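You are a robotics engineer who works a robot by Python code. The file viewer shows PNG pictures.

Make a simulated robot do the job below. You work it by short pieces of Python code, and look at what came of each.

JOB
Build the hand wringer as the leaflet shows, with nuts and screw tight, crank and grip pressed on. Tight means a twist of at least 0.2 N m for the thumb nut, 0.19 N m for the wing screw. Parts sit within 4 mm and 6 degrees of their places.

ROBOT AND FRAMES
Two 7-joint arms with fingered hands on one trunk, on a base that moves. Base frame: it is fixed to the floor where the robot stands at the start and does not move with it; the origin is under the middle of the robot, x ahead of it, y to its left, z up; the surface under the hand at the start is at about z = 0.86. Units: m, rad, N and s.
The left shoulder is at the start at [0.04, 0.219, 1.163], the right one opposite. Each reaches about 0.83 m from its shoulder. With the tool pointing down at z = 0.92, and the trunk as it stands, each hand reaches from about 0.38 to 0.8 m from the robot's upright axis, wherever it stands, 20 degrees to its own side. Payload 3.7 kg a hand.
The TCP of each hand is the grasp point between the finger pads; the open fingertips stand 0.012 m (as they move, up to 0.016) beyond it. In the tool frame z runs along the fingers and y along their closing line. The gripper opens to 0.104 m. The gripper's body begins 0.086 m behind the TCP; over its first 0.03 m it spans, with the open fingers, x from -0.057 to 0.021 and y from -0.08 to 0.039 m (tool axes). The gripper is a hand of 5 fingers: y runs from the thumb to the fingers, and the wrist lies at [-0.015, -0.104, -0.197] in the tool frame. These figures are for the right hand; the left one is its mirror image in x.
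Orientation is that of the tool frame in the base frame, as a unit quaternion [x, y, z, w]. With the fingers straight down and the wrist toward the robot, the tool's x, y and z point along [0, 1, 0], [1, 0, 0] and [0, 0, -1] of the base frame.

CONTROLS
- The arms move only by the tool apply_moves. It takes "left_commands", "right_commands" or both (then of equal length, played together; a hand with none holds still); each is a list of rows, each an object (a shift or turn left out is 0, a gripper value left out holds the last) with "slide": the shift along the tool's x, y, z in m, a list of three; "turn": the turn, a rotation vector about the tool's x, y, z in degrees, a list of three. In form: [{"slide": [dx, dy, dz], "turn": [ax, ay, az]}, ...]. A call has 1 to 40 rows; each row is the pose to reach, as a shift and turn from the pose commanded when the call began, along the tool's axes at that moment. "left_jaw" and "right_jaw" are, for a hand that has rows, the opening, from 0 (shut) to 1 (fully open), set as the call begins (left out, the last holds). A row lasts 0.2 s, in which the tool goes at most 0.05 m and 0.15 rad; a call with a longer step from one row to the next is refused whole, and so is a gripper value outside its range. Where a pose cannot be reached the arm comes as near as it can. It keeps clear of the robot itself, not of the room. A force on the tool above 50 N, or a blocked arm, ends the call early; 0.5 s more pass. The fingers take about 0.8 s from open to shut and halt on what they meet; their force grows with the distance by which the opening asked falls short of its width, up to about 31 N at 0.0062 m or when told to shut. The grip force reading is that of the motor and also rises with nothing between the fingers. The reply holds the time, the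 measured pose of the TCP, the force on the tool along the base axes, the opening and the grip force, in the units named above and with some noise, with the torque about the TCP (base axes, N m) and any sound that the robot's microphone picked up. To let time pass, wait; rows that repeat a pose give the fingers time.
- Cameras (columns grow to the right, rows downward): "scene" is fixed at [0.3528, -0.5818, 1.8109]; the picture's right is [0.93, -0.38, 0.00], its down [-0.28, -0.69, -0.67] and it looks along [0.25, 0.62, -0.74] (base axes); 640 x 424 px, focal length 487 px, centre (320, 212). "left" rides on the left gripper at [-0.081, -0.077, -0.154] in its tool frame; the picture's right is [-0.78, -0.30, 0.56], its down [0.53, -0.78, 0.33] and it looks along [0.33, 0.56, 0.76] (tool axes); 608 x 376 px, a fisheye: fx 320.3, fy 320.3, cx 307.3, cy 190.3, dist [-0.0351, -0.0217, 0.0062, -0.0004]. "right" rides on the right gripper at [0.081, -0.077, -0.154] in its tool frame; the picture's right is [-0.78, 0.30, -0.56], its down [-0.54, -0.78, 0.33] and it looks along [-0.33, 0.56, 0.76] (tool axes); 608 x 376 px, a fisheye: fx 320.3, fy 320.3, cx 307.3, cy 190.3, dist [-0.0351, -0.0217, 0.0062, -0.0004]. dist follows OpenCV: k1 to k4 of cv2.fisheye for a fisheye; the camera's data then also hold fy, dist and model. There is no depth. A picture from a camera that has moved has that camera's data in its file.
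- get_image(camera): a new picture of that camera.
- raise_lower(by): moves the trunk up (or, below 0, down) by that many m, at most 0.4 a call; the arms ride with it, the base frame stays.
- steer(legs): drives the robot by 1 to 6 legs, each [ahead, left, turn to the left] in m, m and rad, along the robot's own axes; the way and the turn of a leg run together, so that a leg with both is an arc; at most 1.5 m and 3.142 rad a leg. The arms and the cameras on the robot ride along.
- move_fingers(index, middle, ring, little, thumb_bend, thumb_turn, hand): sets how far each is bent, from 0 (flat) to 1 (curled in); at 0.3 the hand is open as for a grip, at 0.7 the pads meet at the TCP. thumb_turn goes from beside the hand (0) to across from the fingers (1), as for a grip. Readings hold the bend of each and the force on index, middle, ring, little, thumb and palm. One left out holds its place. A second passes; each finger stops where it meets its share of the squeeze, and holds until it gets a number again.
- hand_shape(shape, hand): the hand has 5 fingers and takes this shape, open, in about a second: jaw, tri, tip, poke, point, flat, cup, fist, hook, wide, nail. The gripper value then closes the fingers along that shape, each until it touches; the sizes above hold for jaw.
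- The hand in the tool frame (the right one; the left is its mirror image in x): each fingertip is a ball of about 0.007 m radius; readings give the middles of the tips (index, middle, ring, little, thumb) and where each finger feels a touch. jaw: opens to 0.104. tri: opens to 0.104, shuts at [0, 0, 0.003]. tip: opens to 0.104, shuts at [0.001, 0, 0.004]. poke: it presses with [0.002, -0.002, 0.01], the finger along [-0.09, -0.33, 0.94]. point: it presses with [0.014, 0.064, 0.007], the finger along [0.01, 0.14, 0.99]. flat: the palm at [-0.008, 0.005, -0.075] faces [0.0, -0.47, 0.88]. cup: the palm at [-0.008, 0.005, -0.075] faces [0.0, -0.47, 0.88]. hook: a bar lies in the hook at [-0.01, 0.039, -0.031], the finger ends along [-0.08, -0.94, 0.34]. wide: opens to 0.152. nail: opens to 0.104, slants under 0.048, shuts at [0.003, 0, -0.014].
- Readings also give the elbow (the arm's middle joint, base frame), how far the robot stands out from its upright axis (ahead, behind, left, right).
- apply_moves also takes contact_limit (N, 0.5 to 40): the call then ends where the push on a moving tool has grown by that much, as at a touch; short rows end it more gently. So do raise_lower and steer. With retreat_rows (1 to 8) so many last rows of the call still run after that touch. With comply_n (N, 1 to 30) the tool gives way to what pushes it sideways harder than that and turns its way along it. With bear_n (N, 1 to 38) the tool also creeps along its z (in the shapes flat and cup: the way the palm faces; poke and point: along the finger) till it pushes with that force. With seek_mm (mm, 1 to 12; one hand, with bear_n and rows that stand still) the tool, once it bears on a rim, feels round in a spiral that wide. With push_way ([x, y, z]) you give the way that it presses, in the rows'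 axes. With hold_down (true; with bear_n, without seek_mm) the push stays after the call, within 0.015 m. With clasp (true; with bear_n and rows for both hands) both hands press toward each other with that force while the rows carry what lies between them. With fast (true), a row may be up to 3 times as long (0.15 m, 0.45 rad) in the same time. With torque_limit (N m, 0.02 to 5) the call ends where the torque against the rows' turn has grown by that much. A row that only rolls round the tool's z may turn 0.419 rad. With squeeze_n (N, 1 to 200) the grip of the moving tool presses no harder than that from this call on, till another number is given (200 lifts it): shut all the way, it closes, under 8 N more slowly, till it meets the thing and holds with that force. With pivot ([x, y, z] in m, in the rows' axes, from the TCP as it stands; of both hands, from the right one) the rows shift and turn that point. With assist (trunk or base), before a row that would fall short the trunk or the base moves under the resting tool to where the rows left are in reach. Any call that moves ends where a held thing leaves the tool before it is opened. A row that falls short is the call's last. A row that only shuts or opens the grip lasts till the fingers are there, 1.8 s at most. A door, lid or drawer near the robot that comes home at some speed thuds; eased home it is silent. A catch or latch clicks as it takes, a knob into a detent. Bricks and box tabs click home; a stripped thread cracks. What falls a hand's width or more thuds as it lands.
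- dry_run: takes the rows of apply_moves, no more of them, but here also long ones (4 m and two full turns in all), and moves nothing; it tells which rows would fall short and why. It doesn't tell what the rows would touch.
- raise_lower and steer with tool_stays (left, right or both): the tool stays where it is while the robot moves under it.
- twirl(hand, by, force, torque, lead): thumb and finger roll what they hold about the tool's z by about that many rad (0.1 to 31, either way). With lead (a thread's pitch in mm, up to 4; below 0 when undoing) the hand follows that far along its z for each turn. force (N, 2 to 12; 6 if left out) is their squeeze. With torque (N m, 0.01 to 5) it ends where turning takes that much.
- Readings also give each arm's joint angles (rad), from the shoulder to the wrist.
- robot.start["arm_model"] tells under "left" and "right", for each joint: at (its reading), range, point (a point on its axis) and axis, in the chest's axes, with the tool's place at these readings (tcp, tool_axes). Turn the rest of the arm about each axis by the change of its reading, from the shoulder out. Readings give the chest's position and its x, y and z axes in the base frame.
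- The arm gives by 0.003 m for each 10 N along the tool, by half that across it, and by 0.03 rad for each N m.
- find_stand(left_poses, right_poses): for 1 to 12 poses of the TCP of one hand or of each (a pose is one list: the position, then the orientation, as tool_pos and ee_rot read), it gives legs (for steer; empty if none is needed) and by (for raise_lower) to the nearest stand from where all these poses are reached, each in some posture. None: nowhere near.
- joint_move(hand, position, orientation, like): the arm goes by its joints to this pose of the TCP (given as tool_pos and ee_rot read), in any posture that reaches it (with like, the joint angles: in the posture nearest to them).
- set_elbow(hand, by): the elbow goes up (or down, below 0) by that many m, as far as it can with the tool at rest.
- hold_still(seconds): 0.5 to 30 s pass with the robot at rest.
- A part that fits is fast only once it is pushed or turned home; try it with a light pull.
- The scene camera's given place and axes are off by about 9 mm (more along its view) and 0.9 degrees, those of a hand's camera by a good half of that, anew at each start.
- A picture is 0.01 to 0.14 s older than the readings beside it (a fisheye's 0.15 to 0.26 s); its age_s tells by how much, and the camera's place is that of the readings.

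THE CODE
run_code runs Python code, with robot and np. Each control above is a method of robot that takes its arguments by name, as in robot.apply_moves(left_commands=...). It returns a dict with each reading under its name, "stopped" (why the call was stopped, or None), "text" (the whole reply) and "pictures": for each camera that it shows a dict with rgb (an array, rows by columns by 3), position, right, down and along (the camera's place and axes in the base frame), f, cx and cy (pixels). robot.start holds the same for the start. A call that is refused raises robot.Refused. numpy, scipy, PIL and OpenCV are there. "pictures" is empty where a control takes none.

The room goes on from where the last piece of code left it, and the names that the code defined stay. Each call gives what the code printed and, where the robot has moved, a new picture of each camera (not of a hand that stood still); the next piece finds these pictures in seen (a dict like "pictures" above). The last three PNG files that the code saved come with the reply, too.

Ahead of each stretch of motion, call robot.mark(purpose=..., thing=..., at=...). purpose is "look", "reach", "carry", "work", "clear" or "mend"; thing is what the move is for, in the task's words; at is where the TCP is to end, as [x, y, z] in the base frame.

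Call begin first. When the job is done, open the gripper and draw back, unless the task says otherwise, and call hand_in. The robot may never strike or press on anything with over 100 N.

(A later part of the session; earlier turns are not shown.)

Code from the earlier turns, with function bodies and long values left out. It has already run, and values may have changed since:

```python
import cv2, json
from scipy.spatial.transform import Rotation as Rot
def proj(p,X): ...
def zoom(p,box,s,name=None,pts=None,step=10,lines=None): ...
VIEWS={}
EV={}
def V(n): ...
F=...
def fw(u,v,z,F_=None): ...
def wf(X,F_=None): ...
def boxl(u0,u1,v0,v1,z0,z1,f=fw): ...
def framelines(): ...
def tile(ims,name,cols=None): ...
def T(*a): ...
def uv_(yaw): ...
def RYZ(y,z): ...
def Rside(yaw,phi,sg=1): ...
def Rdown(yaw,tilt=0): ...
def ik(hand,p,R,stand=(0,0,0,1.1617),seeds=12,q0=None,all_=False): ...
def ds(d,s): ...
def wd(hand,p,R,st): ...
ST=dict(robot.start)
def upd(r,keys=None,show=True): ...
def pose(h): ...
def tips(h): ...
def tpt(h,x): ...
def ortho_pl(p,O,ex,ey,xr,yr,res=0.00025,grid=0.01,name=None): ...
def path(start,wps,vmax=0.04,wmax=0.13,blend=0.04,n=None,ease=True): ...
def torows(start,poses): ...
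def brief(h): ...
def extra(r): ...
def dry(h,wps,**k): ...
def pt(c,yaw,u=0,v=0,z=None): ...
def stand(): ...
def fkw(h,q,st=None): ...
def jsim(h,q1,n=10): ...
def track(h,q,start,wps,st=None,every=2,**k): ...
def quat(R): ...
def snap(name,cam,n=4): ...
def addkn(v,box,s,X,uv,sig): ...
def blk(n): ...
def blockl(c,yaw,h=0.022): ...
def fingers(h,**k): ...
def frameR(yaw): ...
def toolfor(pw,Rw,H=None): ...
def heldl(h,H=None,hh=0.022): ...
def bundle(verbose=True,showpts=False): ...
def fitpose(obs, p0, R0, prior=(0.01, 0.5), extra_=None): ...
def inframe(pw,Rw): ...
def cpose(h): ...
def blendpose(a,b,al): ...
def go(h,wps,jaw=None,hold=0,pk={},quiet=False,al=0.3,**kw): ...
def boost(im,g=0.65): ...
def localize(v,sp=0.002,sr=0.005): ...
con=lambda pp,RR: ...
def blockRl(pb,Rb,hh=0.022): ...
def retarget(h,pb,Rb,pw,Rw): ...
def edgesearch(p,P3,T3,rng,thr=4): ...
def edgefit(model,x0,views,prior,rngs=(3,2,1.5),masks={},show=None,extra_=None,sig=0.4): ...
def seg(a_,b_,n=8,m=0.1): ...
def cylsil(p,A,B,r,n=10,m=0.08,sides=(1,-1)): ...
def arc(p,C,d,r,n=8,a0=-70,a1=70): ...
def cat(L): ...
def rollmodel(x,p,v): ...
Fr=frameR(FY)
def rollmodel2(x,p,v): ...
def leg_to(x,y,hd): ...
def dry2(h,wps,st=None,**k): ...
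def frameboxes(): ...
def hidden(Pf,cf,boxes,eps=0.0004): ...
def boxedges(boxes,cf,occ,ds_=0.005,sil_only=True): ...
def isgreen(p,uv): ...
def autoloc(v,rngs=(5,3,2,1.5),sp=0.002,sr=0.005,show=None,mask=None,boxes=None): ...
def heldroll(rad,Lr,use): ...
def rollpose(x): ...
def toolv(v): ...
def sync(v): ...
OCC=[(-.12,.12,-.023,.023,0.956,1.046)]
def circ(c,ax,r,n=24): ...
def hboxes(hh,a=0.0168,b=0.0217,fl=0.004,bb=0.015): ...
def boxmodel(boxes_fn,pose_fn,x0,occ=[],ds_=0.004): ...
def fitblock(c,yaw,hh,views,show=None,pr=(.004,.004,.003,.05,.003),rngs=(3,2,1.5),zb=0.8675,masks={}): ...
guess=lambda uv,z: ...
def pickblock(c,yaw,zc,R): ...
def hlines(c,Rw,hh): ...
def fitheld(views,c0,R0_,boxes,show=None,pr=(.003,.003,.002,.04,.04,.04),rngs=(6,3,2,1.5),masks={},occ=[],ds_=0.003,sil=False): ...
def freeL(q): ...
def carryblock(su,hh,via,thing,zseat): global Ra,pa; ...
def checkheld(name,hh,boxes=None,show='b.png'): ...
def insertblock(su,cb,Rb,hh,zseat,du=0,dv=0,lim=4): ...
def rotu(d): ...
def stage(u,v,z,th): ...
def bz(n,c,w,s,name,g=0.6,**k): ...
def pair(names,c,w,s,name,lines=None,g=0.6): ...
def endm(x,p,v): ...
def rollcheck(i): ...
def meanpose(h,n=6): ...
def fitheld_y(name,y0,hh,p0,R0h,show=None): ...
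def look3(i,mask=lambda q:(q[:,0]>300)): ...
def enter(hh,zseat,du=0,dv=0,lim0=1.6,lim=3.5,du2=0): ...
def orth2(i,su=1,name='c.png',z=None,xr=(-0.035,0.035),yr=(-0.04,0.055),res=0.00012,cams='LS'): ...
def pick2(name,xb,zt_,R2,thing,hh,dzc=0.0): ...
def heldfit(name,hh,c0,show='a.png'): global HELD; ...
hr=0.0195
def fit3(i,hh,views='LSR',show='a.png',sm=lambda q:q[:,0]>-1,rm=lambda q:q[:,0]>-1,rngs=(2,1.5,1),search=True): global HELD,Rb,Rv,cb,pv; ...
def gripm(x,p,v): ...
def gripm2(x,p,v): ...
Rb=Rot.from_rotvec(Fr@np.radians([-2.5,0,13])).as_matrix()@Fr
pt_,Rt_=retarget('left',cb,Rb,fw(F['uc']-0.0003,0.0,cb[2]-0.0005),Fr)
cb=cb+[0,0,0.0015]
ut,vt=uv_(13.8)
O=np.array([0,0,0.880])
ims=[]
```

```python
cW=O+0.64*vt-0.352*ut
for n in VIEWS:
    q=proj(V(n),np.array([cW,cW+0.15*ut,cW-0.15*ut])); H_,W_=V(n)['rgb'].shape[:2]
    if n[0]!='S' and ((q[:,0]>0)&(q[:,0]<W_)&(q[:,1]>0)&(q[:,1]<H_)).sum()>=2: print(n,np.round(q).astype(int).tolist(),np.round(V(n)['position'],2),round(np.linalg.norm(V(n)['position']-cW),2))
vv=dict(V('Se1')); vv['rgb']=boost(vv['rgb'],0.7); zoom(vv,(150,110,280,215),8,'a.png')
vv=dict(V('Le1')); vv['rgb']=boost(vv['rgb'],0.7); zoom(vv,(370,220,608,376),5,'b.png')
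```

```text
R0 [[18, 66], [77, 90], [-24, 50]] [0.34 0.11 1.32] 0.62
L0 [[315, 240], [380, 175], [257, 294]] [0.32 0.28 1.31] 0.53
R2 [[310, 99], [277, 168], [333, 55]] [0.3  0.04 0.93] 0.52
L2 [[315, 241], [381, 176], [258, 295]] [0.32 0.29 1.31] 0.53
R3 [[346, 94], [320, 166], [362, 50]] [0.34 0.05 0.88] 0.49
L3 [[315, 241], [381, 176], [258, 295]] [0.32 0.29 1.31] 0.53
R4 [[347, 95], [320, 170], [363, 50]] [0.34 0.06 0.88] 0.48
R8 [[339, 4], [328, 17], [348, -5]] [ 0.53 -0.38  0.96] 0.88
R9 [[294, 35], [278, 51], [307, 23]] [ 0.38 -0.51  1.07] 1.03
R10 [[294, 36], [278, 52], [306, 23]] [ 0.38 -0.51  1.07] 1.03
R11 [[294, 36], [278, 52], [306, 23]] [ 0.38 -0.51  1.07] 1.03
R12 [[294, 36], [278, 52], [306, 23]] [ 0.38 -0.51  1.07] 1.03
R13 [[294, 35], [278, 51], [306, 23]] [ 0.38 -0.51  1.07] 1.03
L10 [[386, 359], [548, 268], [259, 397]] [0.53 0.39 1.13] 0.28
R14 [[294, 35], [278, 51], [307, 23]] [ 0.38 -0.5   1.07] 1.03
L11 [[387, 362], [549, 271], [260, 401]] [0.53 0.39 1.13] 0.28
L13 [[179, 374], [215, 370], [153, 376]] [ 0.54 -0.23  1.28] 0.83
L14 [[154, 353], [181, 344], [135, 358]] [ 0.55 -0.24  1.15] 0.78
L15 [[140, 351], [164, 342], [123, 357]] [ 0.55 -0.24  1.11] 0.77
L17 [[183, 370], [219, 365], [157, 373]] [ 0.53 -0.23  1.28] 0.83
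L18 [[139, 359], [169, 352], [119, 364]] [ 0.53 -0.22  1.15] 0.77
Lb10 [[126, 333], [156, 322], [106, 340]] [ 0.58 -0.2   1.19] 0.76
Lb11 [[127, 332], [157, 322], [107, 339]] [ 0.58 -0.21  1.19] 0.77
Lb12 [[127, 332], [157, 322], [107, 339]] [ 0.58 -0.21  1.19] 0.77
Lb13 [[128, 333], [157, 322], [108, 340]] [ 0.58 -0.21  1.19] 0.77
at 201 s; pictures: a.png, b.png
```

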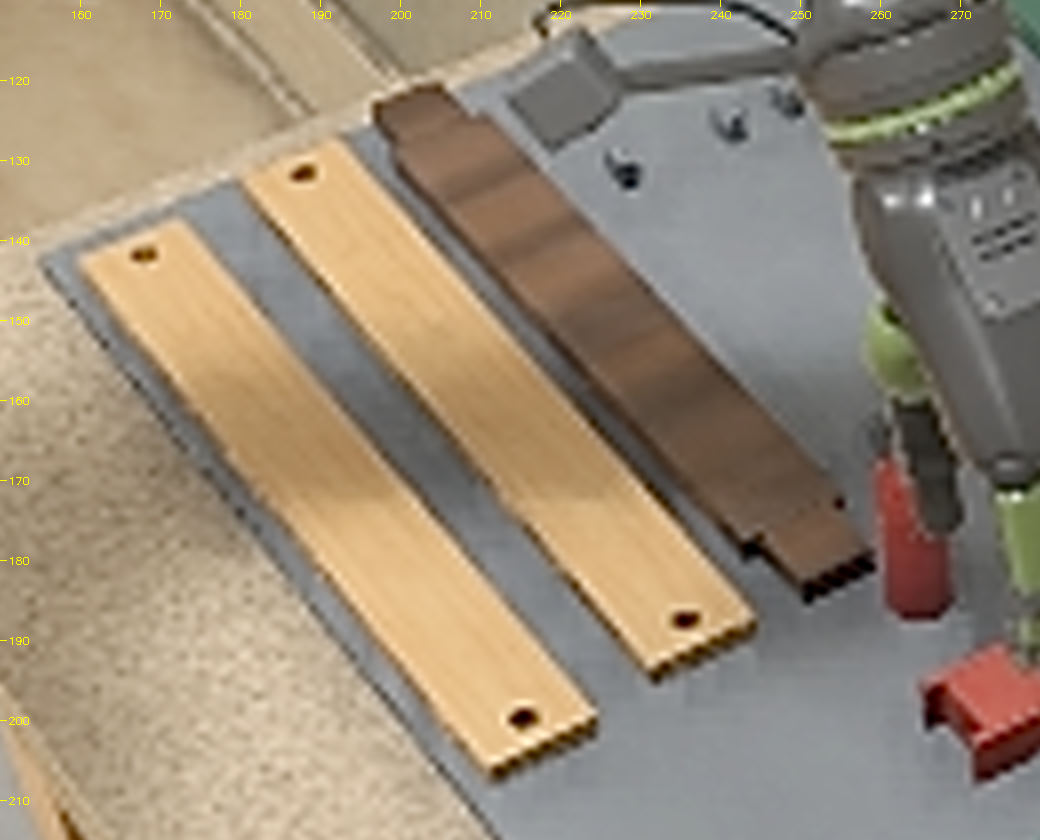

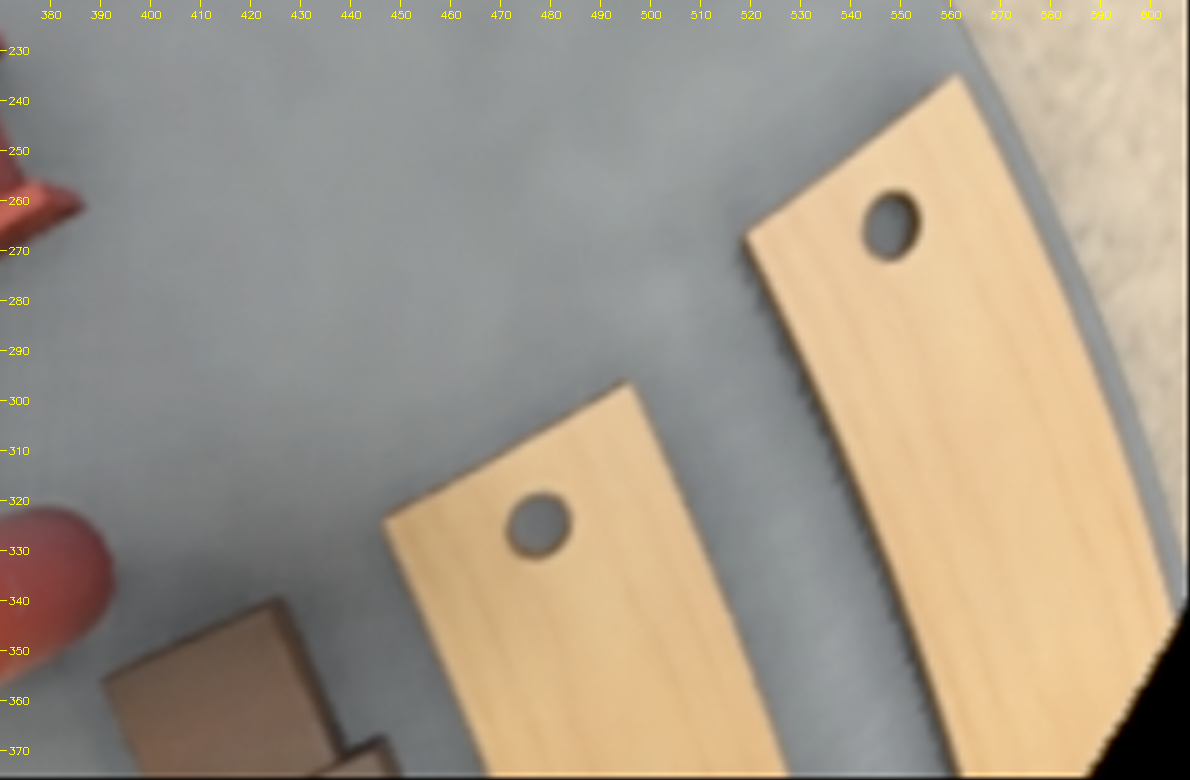

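```python
zoom({**V('R3'),'rgb':boost(V('R3')['rgb'],0.7)},(290,30,390,200),6,'c.png')
def barboxes(x): # x: L/2 total, body half, half width, tenon half, thickness
    return [(-x[1],x[1],-x[2],x[2],-x[4],0),(-x[0],-x[1],-x[3],x[3],-x[4],0),(x[1],x[0],-x[3],x[3],-x[4],0)]
def genmodel(boxfn,x0,nposes=4,ds_=0.008,sil=False):
    # x=[cx,cy,cz,yaw,*dims]; points scale with the box they belong to
    cache={}
    def m(x,p,v):
        Rw=frameR(np.degrees(x[3])); c=np.array(x[:3])
        if v not in cache:
            B=boxfn(np.array(x0[4:])); R0_=frameR(np.degrees(x0[3])); Pf,Tf=boxedges(B,(p['position']-np.array(x0[:3]))@R0_,[],ds_,sil_only=sil)
            idx=[];fr=[]
            for q in Pf:
                for j,b_ in enumerate(B):
                    lo,hi=np.array(b_[0::2]),np.array(b_[1::2])
                    if np.all(q>=lo-1e-6)&np.all(q<=hi+1e-6): idx.append(j); fr.append((q-lo)/(hi-lo)); break
            cache[v]=(np.array(idx),np.array(fr),Tf)
        idx,fr,Tf=cache[v]; B=np.array(boxfn(x[4:])); lo,hi=B[idx][:,0::2],B[idx][:,1::2]
        return c+(lo+fr*(hi-lo))@Rw.T,Tf@Rw.T
    return m
x0=[*cW[:2],0.880,np.radians(13.8),0.154,0.1265,0.02,0.015,0.012]
mk={'Se1':lambda q:q[:,0]>0,'L10':freeL,'L11':freeL}
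xw=edgefit(genmodel(barboxes,x0),x0,['Se1','Le1','L10','L2'],(.004,.004,.004,.02,.003,.003,.002,.002,.003),rngs=(4,3,2,1.5),show='a.png',extra_=lambda y:(y[2]-y[8]-0.868)/0.001,masks=mk)
print(np.round(xw[:3]*1000,1),np.degrees(xw[3]),np.round(xw[4:]*1000,1),'d,s',xw[:2]@vt[:2],-xw[:2]@ut[:2])
bdb=lambda x:[(-x[0],x[0],-x[1],x[1],-x[2],0)]
XB={}
for nm,d_,s_ in [('b2',0.588,0.347),('b1',0.522,0.338)]:
    c_=d_*vt-s_*ut; x0=[*c_[:2],0.878,np.radians(13.8),0.152,0.02,0.009]
    x_=edgefit(genmodel(bdb,x0),x0,['Se1','Le1','Le2','L2'],(.004,.004,.004,.02,.003,.002,.003),rngs=(5,3,2,1.5),show='b.png',extra_=lambda y:(y[2]-y[6]-0.868)/0.002)
    XB[nm]=x_; print(nm,np.round(x_[:3]*1000,1),np.degrees(x_[3]),np.round(x_[4:]*1000,1),'d,s',x_[:2]@vt[:2],-x_[:2]@ut[:2])
```

```text
n {'Se1': 54, 'Le1': 13, 'L10': 37, 'L2': 30} med res px 0.22
[539.3 496.5 879.6] 13.645090355394844 [154.1 126.2  20.1  14.4  22.1] d,s 0.642191583560305 0.35355011360800204
n {'Se1': 69, 'Le1': 24, 'Le2': 13, 'L2': 41} med res px 0.37
b2 [488.  481.  882.7] 13.18871397532377 [155.4  19.9   1.5] d,s 0.5886341877892104 0.3507601927894473
n {'Se1': 64, 'Le1': 21, 'Le2': 20, 'L2': 48} med res px 0.35
b1 [427.8 455.2 879.8] 13.870856548665941 [152.8  20.5   0.9] d,s 0.5240307862432451 0.3399896996000912
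at 201 s; pictures: c.png, a.png, b.png
```

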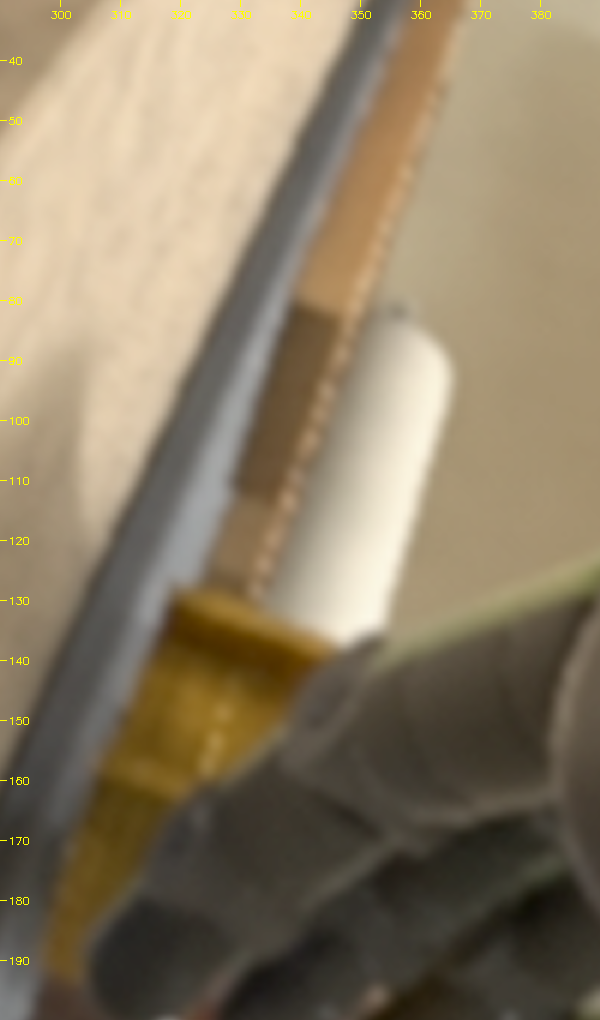

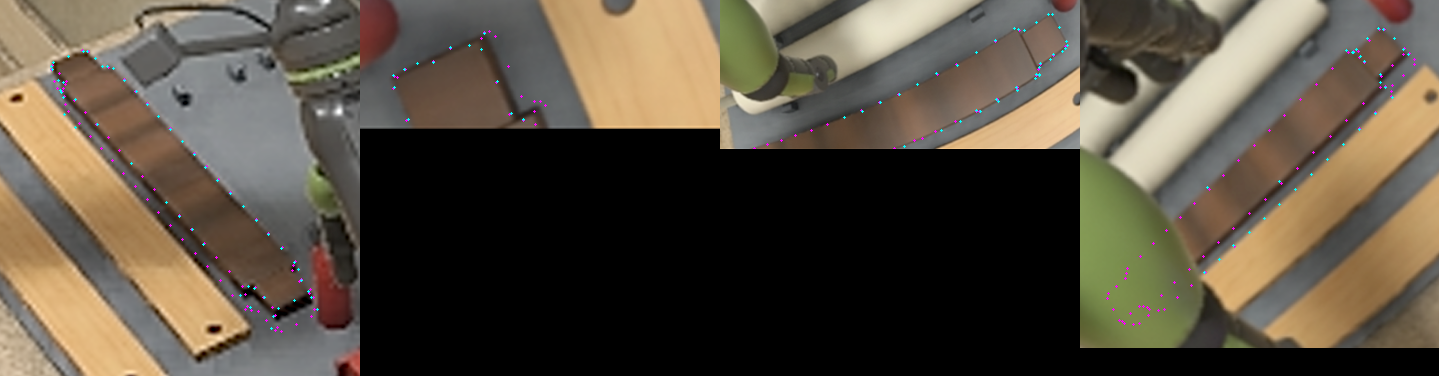

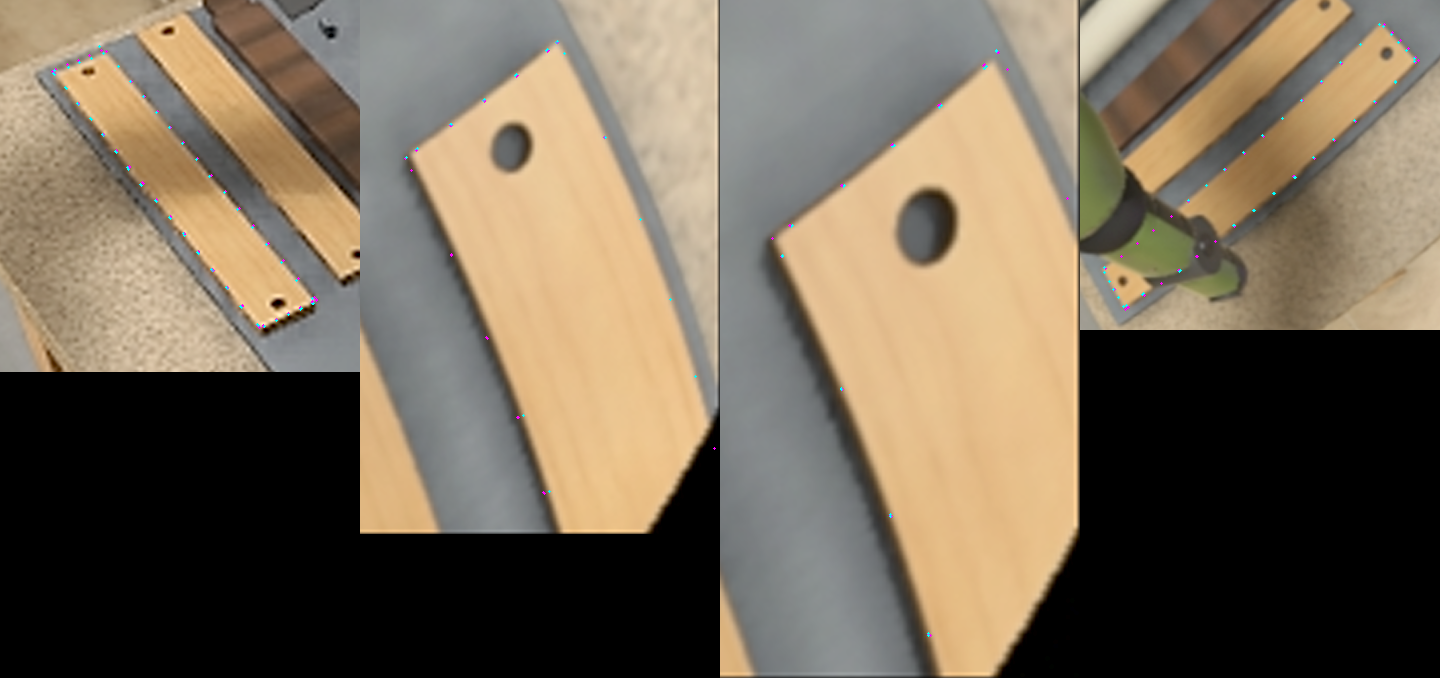

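```python
p,R=cpose('left')
robot.mark(purpose='clear',thing='second red block',at=[float(t) for t in p+[0,0,0.095]])
r=go('left',[(p,R)],jaw=0.45,hold=1,al=0,quiet=True); print(ST['left_finger forces'])
uw,vw=uv_(13.65); Rw_=Rdown(13.65,0)
gW=np.array([xw[0],xw[1],0.881])+0.0025*vw+0.004*uw
hov=gW+[0,0,0.04]
Rm=Rot.from_matrix([R,Rw_]).mean(weights=[1,1]).as_matrix()
for via in [[(fw(-0.03,0.03,1.17),R),((0.66,0.16,1.165),Rm),((0.60,0.42,1.06),Rw_)],[(fw(-0.03,0.03,1.17),R),((0.70,0.18,1.165),Rm),((0.63,0.44,1.06),Rw_)]]:
    wps=[(p+[0,0,0.095],R)]+[(np.array(w),R_) for w,R_ in via]+[(hov+[0,0,0.05],Rw_),(hov,Rw_)]
    d=dry2('left',wps+[(gW,Rw_)],blend=0.05,vmax=0.047); print(d)
    if 'every' in d: break
if 'every' in d:
    robot.mark(purpose='reach',thing='wooden bar',at=[float(t) for t in gW])
    r=go('left',wps,pk=dict(blend=0.05,vmax=0.047),hold=2)
    snap('Lf1','left'); snap('Sf1','scene',6); EV['Sf1']=EV['S14'].copy(); autoloc('Sf1',sp=0.004,sr=0.004,rngs=(1.5,1)); snap('Rf1','right',6); EV['Rf1']=EV['Rb11'].copy(); autoloc('Rf1')
    for su in(-1,1):
        occ_=[(b_[0]-su*F['uc'],b_[1]-su*F['uc'],b_[2],b_[3],b_[4]-1.073,b_[5]-1.073) for b_ in frameboxes()+OCC]
        cbs,Rbs=fitheld(['Sf1','Rf1'],fw(su*F['uc'],0,1.073),Fr,hboxes(hr),'b.png' if su>0 else 'c.png',pr=(.001,.001,.003,.06,.04,.02),rngs=(1.5,1),occ=occ_); inframe(cbs,Rbs)
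```

```text
>> left_mean force: [-0.3, 0.09, 0.5] | right_mean force: [0.2, -0.05, 0.06] | left joints allow a turn about the tool's z of: [0.698, -2.443]
[0.0, 0.0, 0.1, 0.0, 0.0, 0.0]
every row is in reach
  >> left_mean force: [0.08, -0.08, 0.12] | right_mean force: [-0.15, 0.06, 0.0] | left joints allow a turn about the tool's z of: [2.793, -2.443]
left t 208.9 p [0.5465, 0.4934, 0.9181] F [0.3, -0.3, 0.0] M [0.0, 0.02, 0.0] w 0.0474 ff [0.0, 0.1, 0.1, 0.2, 0.1, 0.1] q [2.035, 2.295, -1.819, 1.777, 1.239, -1.089, 0.094]
  err mm [ 3.8  0.2 -2.9] deg [ 0.02 -0.16 -0.58]
Sf1 n 146 EV mm [ 3.3 -1.2 -4.2] deg [0.14 0.07 0.15] med px 0.19
Rf1 n 112 EV mm [-2.8  0.3  0.1] deg [ 0.06  0.02 -0.09] med px 0.13
n {'Sf1': 61, 'Rf1': 51} med res px 0.15
  in frame mm [-139.8   -0.8 1074.8] rot u,v,z deg [0.2 0.2 1. ]
n {'Sf1': 59, 'Rf1': 28} med res px 0.08
  in frame mm [ 140.    -0.3 1073.5] rot u,v,z deg [ 0.5 -1.2 -0. ]
at 209 s; pictures: scene, left, c.png, b.png
```

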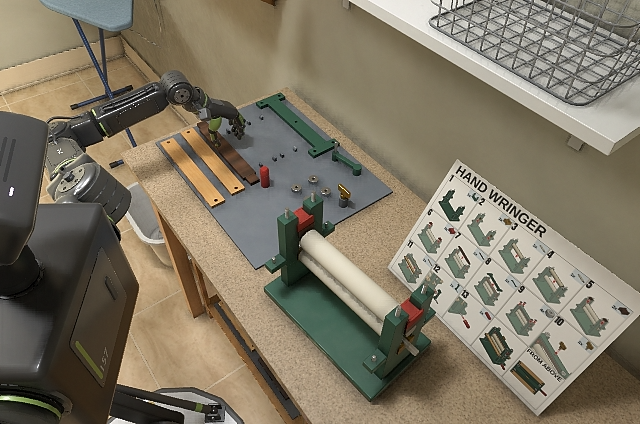

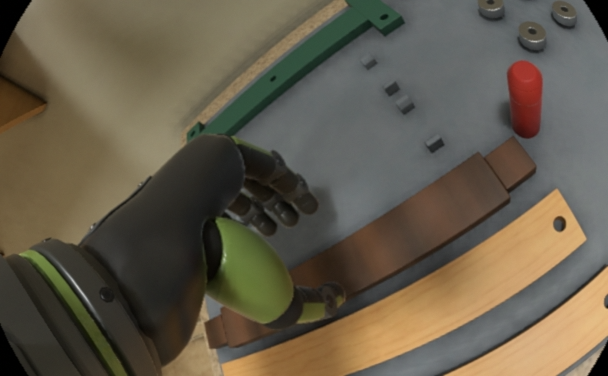

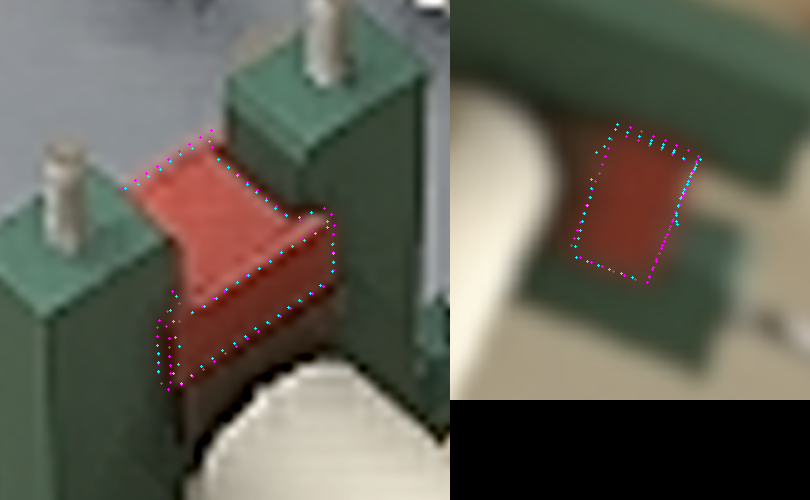

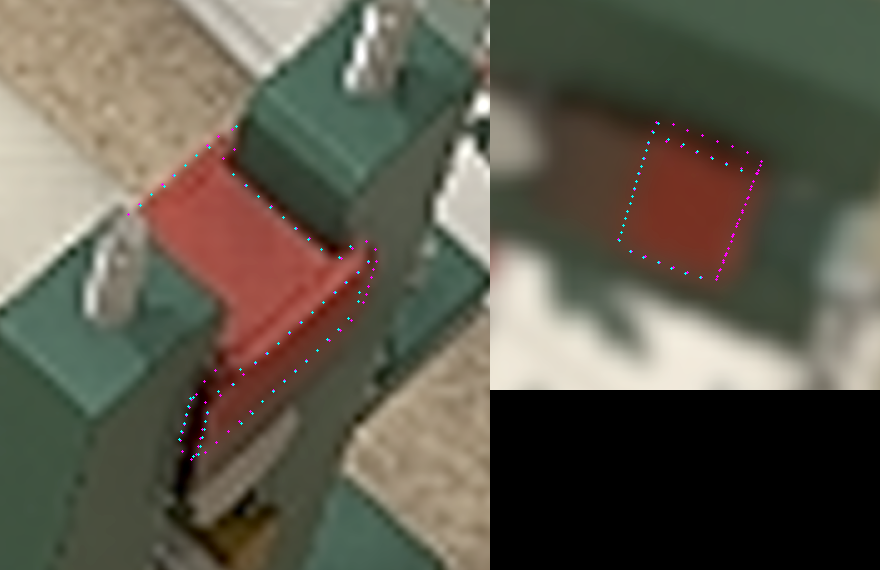

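```python
x0=[*xw[:3],xw[3],0.154,0.1262,0.02,0.0148,0.012]
fL=lambda q:freeL(q)|((q[:,1]>312)&(q[:,0]>205)&(q[:,0]<262))
xw2=edgefit(genmodel(barboxes,x0,ds_=0.004),x0,['Lf1'],(.004,.004,.002,.02,.002,.002,.001,.001,.001),rngs=(5,3,2,1.5),show='a.png',extra_=lambda y:(y[2]-y[8]-0.868)/0.0005,masks={'Lf1':fL})
print(np.round(xw2[:3]*1000,1),np.degrees(xw2[3]),np.round(xw2[4:]*1000,1))
pv,Rv=toolv('Lf1'); print(pv,Rv.T@(xw2[:3]-pv),ST['left_fingertips'])
vv=dict(V('Lf1')); vv['rgb']=boost(vv['rgb'],0.7); uw,vw=uv_(np.degrees(xw2[3]))
ortho_pl(vv,xw2[:3],uw,-vw,(-0.17,0.17),(-0.06,0.08),0.00025,0.01,name='b.png');
```

```text
n {'Lf1': 88} med res px 0.08
[539.1 496.9 879.9] 13.443060742628099 [155.7 127.4  20.2  14.3  11.9]
[0.5461 0.4926 0.919 ] [ 0.006  -0.006   0.0391] [[-0.0062, 0.0308, 0.0038], [0.0113, 0.0312, 0.0039], [0.0283, 0.0306, -0.0007], [0.0433, 0.0326, -0.0126], [-0.0016, -0.0321, 0.0028]]
at 209 s; pictures: a.png, b.png
```

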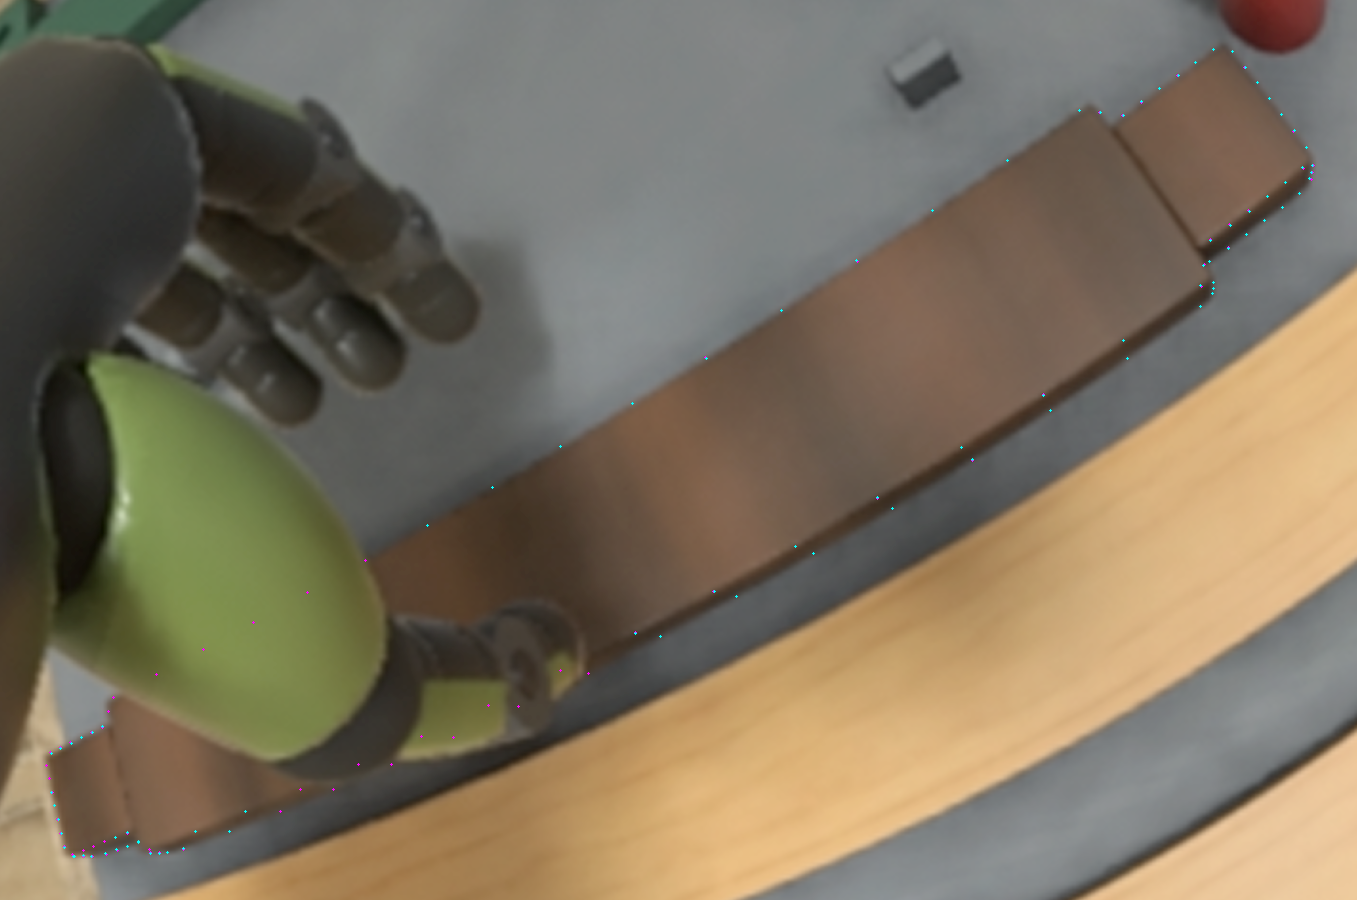

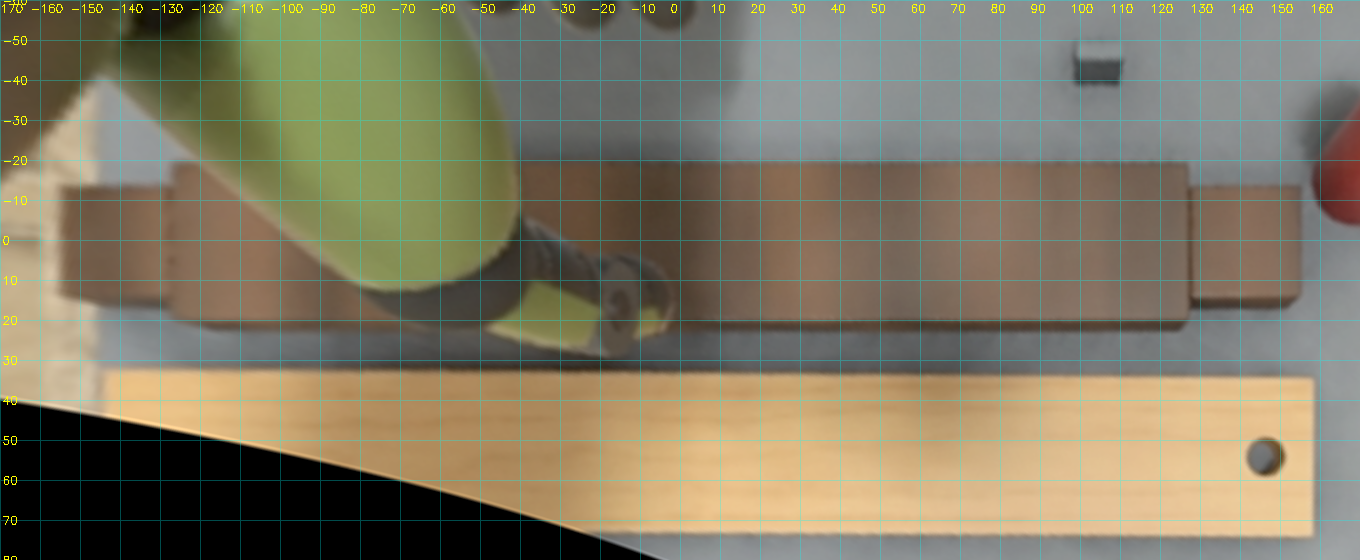

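```python
cW=xw2[:3].copy(); Rw_=Rdown(np.degrees(xw2[3]),0)
pm=0.5*(pv+pose('left')[0])
g1=cW+0.0043*vw+0.004*uw; g1[2]=0.8875
g2=cW+0.0072*vw+0.004*uw; g2[2]=0.8808
w1=retarget('left',pm,Rv,g1,Rw_); w2=retarget('left',pm,Rv,g2,Rw_); w0=(w1[0]+[0,0,0.012],w1[1])
robot.mark(purpose='reach',thing='wooden bar',at=[float(t) for t in g2])
r=go('left',[w0,w1,w2],pk=dict(vmax=0.005,blend=0),contact_limit=3,al=0)
print(np.round(Rw_.T@(pose('left')[0]-cW)*1000,1))
```

```text
>> left_touch: [[-0.0097, 0.0325, 0.012], -, -, -, [0.0007, -0.0241, 0.0033]] | left joints allow a turn about the tool's z of: [2.618, -2.967]
left t 211.3 p [0.547, 0.4927, 0.8804] F [0.0, -0.6, 0.7] M [-0.01, -0.03, 0.02] w 0.0473 ff [0.3, 0.1, 0.1, 0.1, 0.4, 0.1] q [2.053, 2.306, -1.936, 1.747, 1.201, -0.984, 0.103]
  err mm [-0.2 -2.4  0.1] deg [-0.41 -0.27  0.28]
[-6.   6.7 -0.5]
at 211 s; pictures: scene, left
```

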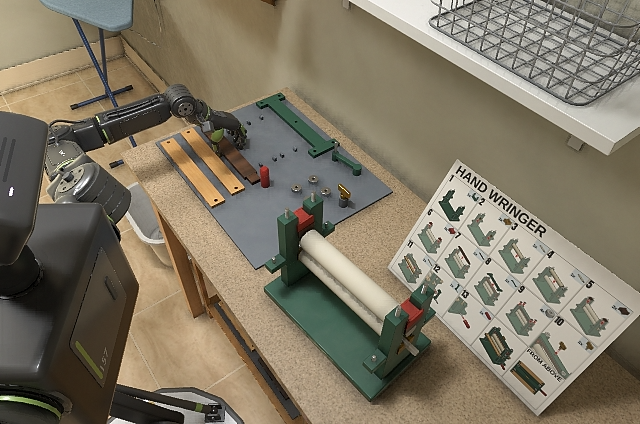

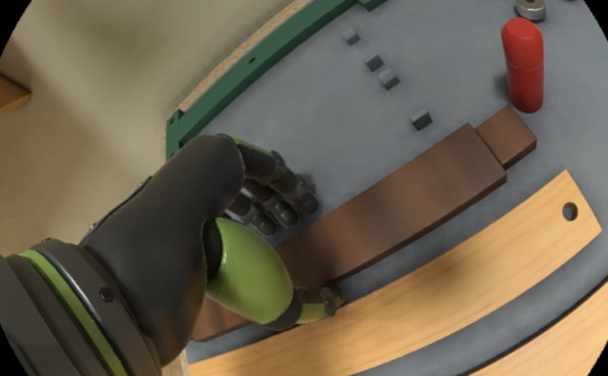

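```python
p,R=cpose('left')
r=go('left',[(p+[0,0,0.0005],R)],jaw=0.0,hold=3,squeeze_n=20,al=0)
ff=ST['left_finger forces']
if ff[4]>8 and ST['left_width']>0.025:
    robot.mark(purpose='carry',thing='wooden bar',at=[float(t) for t in fw(0,0,1.087)])
    r=go('left',[(p+[0,0,0.02]-0.002*uw,R),(p+[0,0,0.085]-0.006*uw,R)],pk=dict(vmax=0.02,blend=0.01),hold=2,al=0)
    snap('Lf2','left'); pv,Rv=toolv('Lf2')
    BW=barboxes([0.1555,0.1272,0.0201,0.0145,0.012])
    cb,Rb=fitheld(['Lf2'],pv+Rv@np.array([0.006,0,0.0005]),Rv@np.array([[-1,0,0],[0,1,0],[0,0,-1.]]),BW,'a.png',masks={'Lf2':fL},pr=(.003,.003,.002,.04,.03,.03),rngs=(8,5,3,2,1.5),ds_=0.004)
    HELD=dict(p=Rv.T@(cb-pv),R=Rv.T@Rb); print(HELD)
```

```text
>> left_mean force: [-0.2, -0.2, 1.25] | left_touch: [[-0.0062, 0.0138, 0.0047], [0.0108, 0.0138, 0.004], [0.0278, 0.0146, 0.0014], -, [0.0, -0.0259, 0.0028]] | right_mean force: [0.25, -0.05, -0.04] | left joints allow a turn about the tool's z of: [2.618, -2.967]
left t 213.5 p [0.5471, 0.4926, 0.8807] F [-1.0, -0.7, 1.4] M [-0.02, -0.05, -0.06] w 0.0278 ff [11.5, 5.3, 3.0, 0.1, 19.6, 0.1] q [2.053, 2.306, -1.936, 1.745, 1.203, -0.984, 0.099]
  err mm [-0.1 -2.5 -0.1] deg [-0.41 -0.27  0.28]
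  >> left_mean force: [0.15, -0.05, -0.47] | left_touch: [[-0.0061, 0.0143, 0.004], [0.0105, 0.0143, 0.0036], [0.0278, 0.0138, 0.0001], -, [0.0005, -0.026, 0.0029]] | right_mean force: [0.15, -0.28, 0.05] | left joints allow a turn about the tool's z of: [1.92, -2.094]
left t 215.3 p [0.5452, 0.501, 0.9627] F [-0.1, 0.0, -0.3] M [0.0, -0.01, 0.03] w 0.0277 ff [11.5, 5.1, 2.6, 0.0, 19.3, 0.0] q [2.004, 2.26, -1.679, 1.763, 1.29, -1.199, 0.087]
  err mm [-0.6  0.  -2.6] deg [-0.41 -0.27  0.28]
n {'Lf2': 62} med res px 0.18
{'p': array([ 0.0071, -0.0033,  0.0025]), 'R': array([[-0.9994,  0.0222, -0.0265],
       [ 0.022 ,  0.9997,  0.0058],
       [ 0.0266,  0.0052, -0.9996]])}
at 215 s; pictures: scene, left, a.png
```

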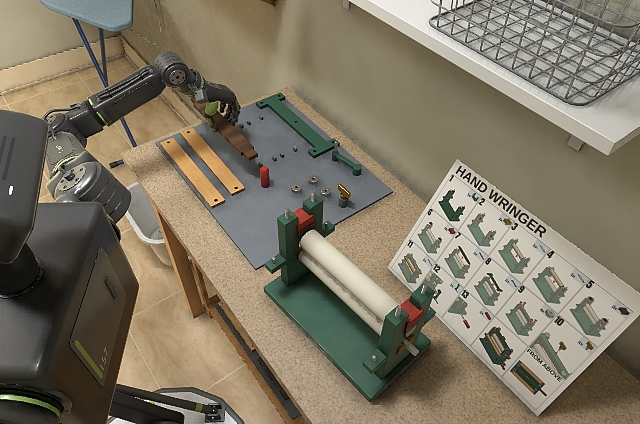

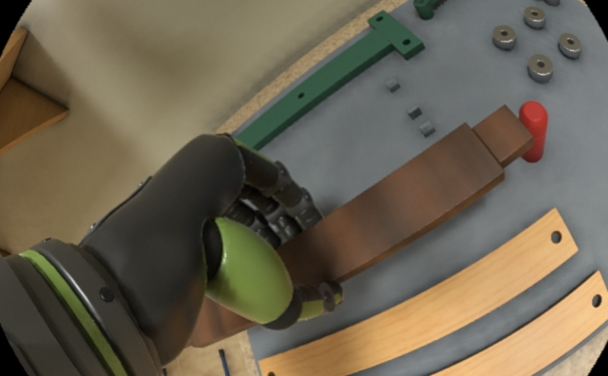

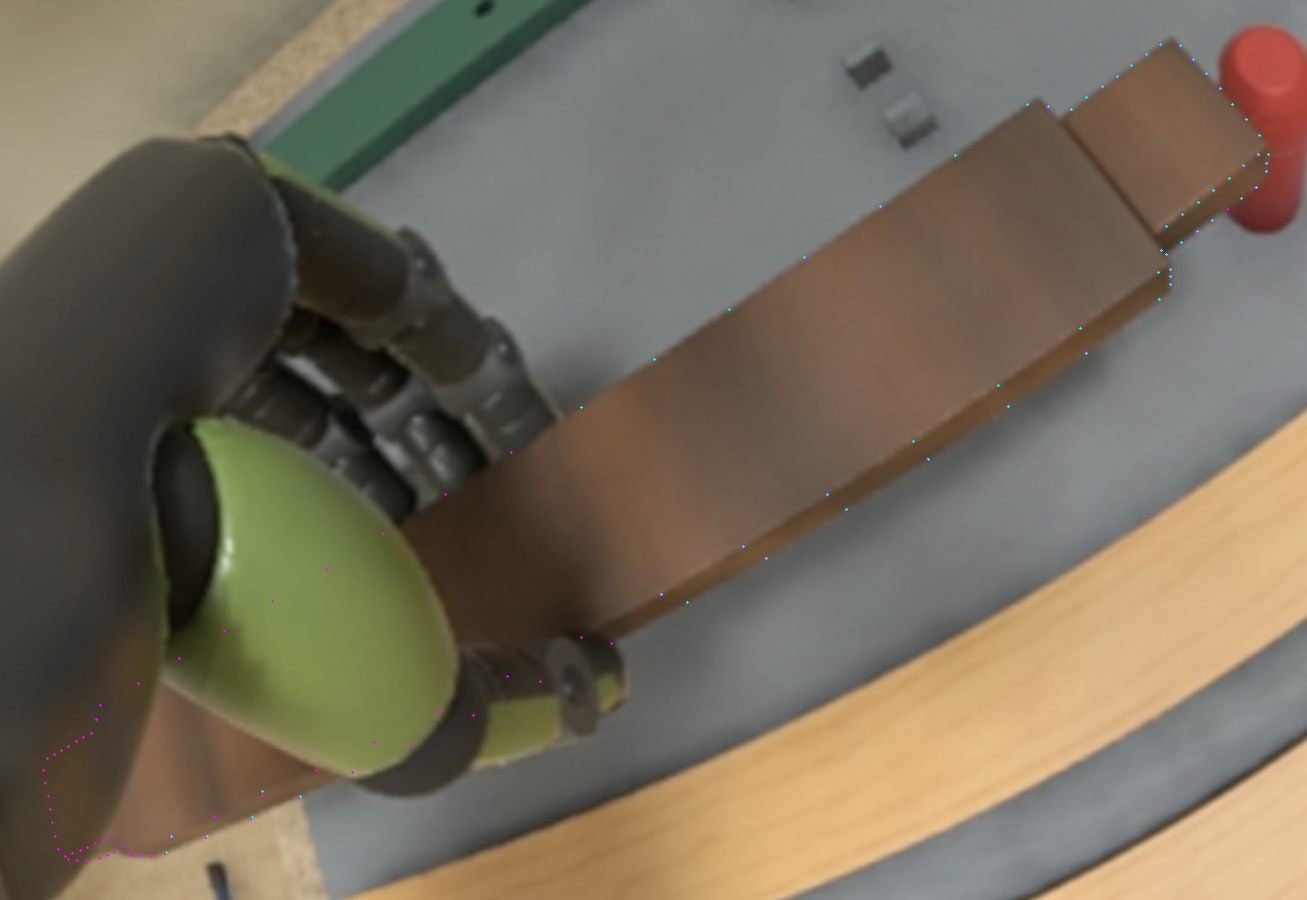

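```python
HELD['p']=np.array([0.007,-0.0043,0.0005])
p,R=cpose('left'); pa,Ra=toolfor(fw(0,0,F['zt']+0.009+0.012),Fr)
for via in [[(0.60,0.40,1.10),(0.64,0.22,1.165),(0.635,0.0,1.165)],[(0.64,0.42,1.10),(0.70,0.22,1.165),(0.66,0.0,1.165)]]:
    wps=[(np.array(w),Ra) for w in via]+[(pa+[0,0,0.045],Ra),(pa,Ra)]
    d=dry2('left',wps+[(pa-[0,0,0.03],Ra)],blend=0.04,vmax=0.04); print(d)
    if 'every' in d: break
if 'every' in d:
    r=go('left',wps,pk=dict(blend=0.04,vmax=0.04),hold=2)
    look3('f3',mask=lambda q:(q[:,0]>350))
```

```text
every row is in reach
  >> left_mean force: [0.11, 0.07, -0.92] | left_touch: [[-0.0074, 0.0141, 0.0045], [0.0109, 0.0147, 0.0043], [0.0277, 0.0153, 0.0011], -, [-0.0007, -0.0254, 0.0028]] | right_mean force: [-0.05, -0.09, 0.01] | left joints allow a turn about the tool's z of: [3.316, -1.745]
left t 221.1 p [0.6349, -0.1072, 1.1189] F [0.3, -0.4, -0.7] M [0.03, -0.01, 0.04] w 0.0272 ff [13.4, 3.9, 2.6, 0.0, 20.0, 0.0] q [2.105, 0.529, -1.751, 1.794, 1.41, -1.738, 1.85]
  err mm [3.4 2.8 2.4] deg [-0.28  0.12  0.25]
Lf3 n 39 EV mm [-1.9  1.  -0.1] deg [-0.06 -0.01 -0.09] med px 0.21
Rf3 n 101 EV mm [-2.6  0.6 -0. ] deg [ 0.06  0.05 -0.13] med px 0.13
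Sf3 n 119 EV mm [ 2.6 -0.7 -3.4] deg [0.09 0.04 0.12] med px 0.23
at 221 s; pictures: scene, left
```

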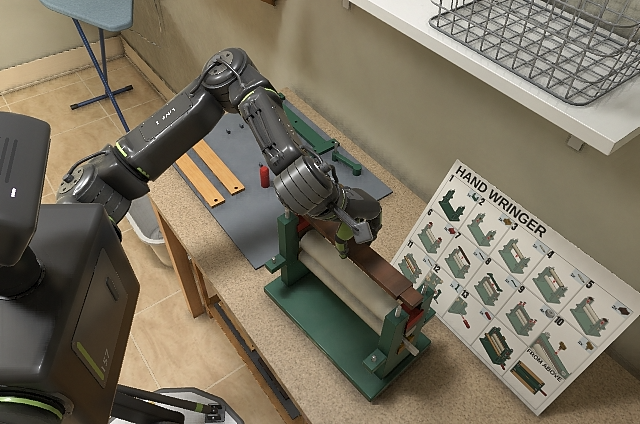

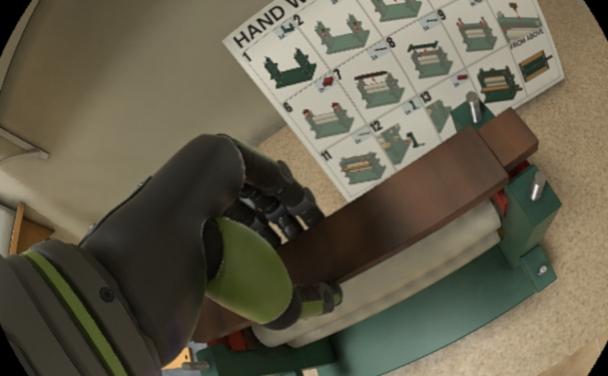

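```python
def inpoly(q,poly):
    from matplotlib.path import Path
    return Path(poly).contains_points(q)
def inpoly(q,poly):
    m=np.zeros((500,700),np.uint8); cv2.fillPoly(m,[np.array(poly,np.int32)],1); qi=np.clip(np.round(q).astype(int),0,[699,499]); return m[qi[:,1],qi[:,0]]>0
mLb=lambda q:(q[:,0]>350)|((q[:,1]>338)&(q[:,0]>190))
def fitbar(i,boxes,views='LSR',show='a.png',rngs=(4,3,2,1.5,1),sm=lambda q:(q[:,1]>250)&(q[:,0]>352),rm=lambda q:q[:,0]>-1,lm=None,pr=(.002,.002,.002,.02,.02,.02)):
    global cb,Rb,pv,Rv,HELD
    pv,Rv=toolv('L'+i); cb,Rb=pv+Rv@HELD['p'],Rv@HELD['R']; inframe(cb,Rb)
    c_=wf(cb); occ_=[(b_[0]-c_[0],b_[1]-c_[0],b_[2]-c_[1],b_[3]-c_[1],b_[4]-c_[2],b_[5]-c_[2]) for b_ in frameboxes()+OCC]
    cb,Rb=fitheld([v+i for v in views],cb,Rb,boxes,show,masks={'L'+i:lm or fL,'S'+i:sm,'R'+i:rm},pr=pr,rngs=rngs,occ=occ_,ds_=0.004); inframe(cb,Rb); print(np.round(Rv.T@(cb-pv)*1000,1))
    HELD=dict(p=Rv.T@(cb-pv),R=Rv.T@Rb)
autoloc('Lf3',mask=mLb,show='b.png')
fitbar('f3',BW)
for su in(-1,1): print(su,np.round(wf(cb+Rb@np.array([su*0.14,0,-0.012]))*1000,1))
def blines(boxes,c,Rw): 
    f=lambda u,v,z:c+Rw@np.array([u,v,z]); return sum([boxl(*b_,f) for b_ in boxes],[])
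vv=dict(V('Rf3')); vv['rgb']=boost(vv['rgb'],0.7); zoom(vv,(320,0,420,150),7,'c.png',lines=blines(BW,cb,Rb))
```

```text
Lf3 n 49 EV mm [-3.  -0.5 -2.6] deg [ 0.05 -0.17  0.1 ] med px 0.24
  in frame mm [  -1.     1.8 1116.8] rot u,v,z deg [-0.2 -0.3  0.3]
n {'Lf3': 35, 'Sf3': 44, 'Rf3': 82} med res px 0.22
  in frame mm [  -2.     0.3 1118.2] rot u,v,z deg [ 1.  -1.3 -0.9]
[ 7.9 -5.8 -0.9]
-1 [-141.6    2.7 1103.1]
1 [ 138.3   -1.7 1109.3]
at 221 s; pictures: b.png, a.png, c.png
```

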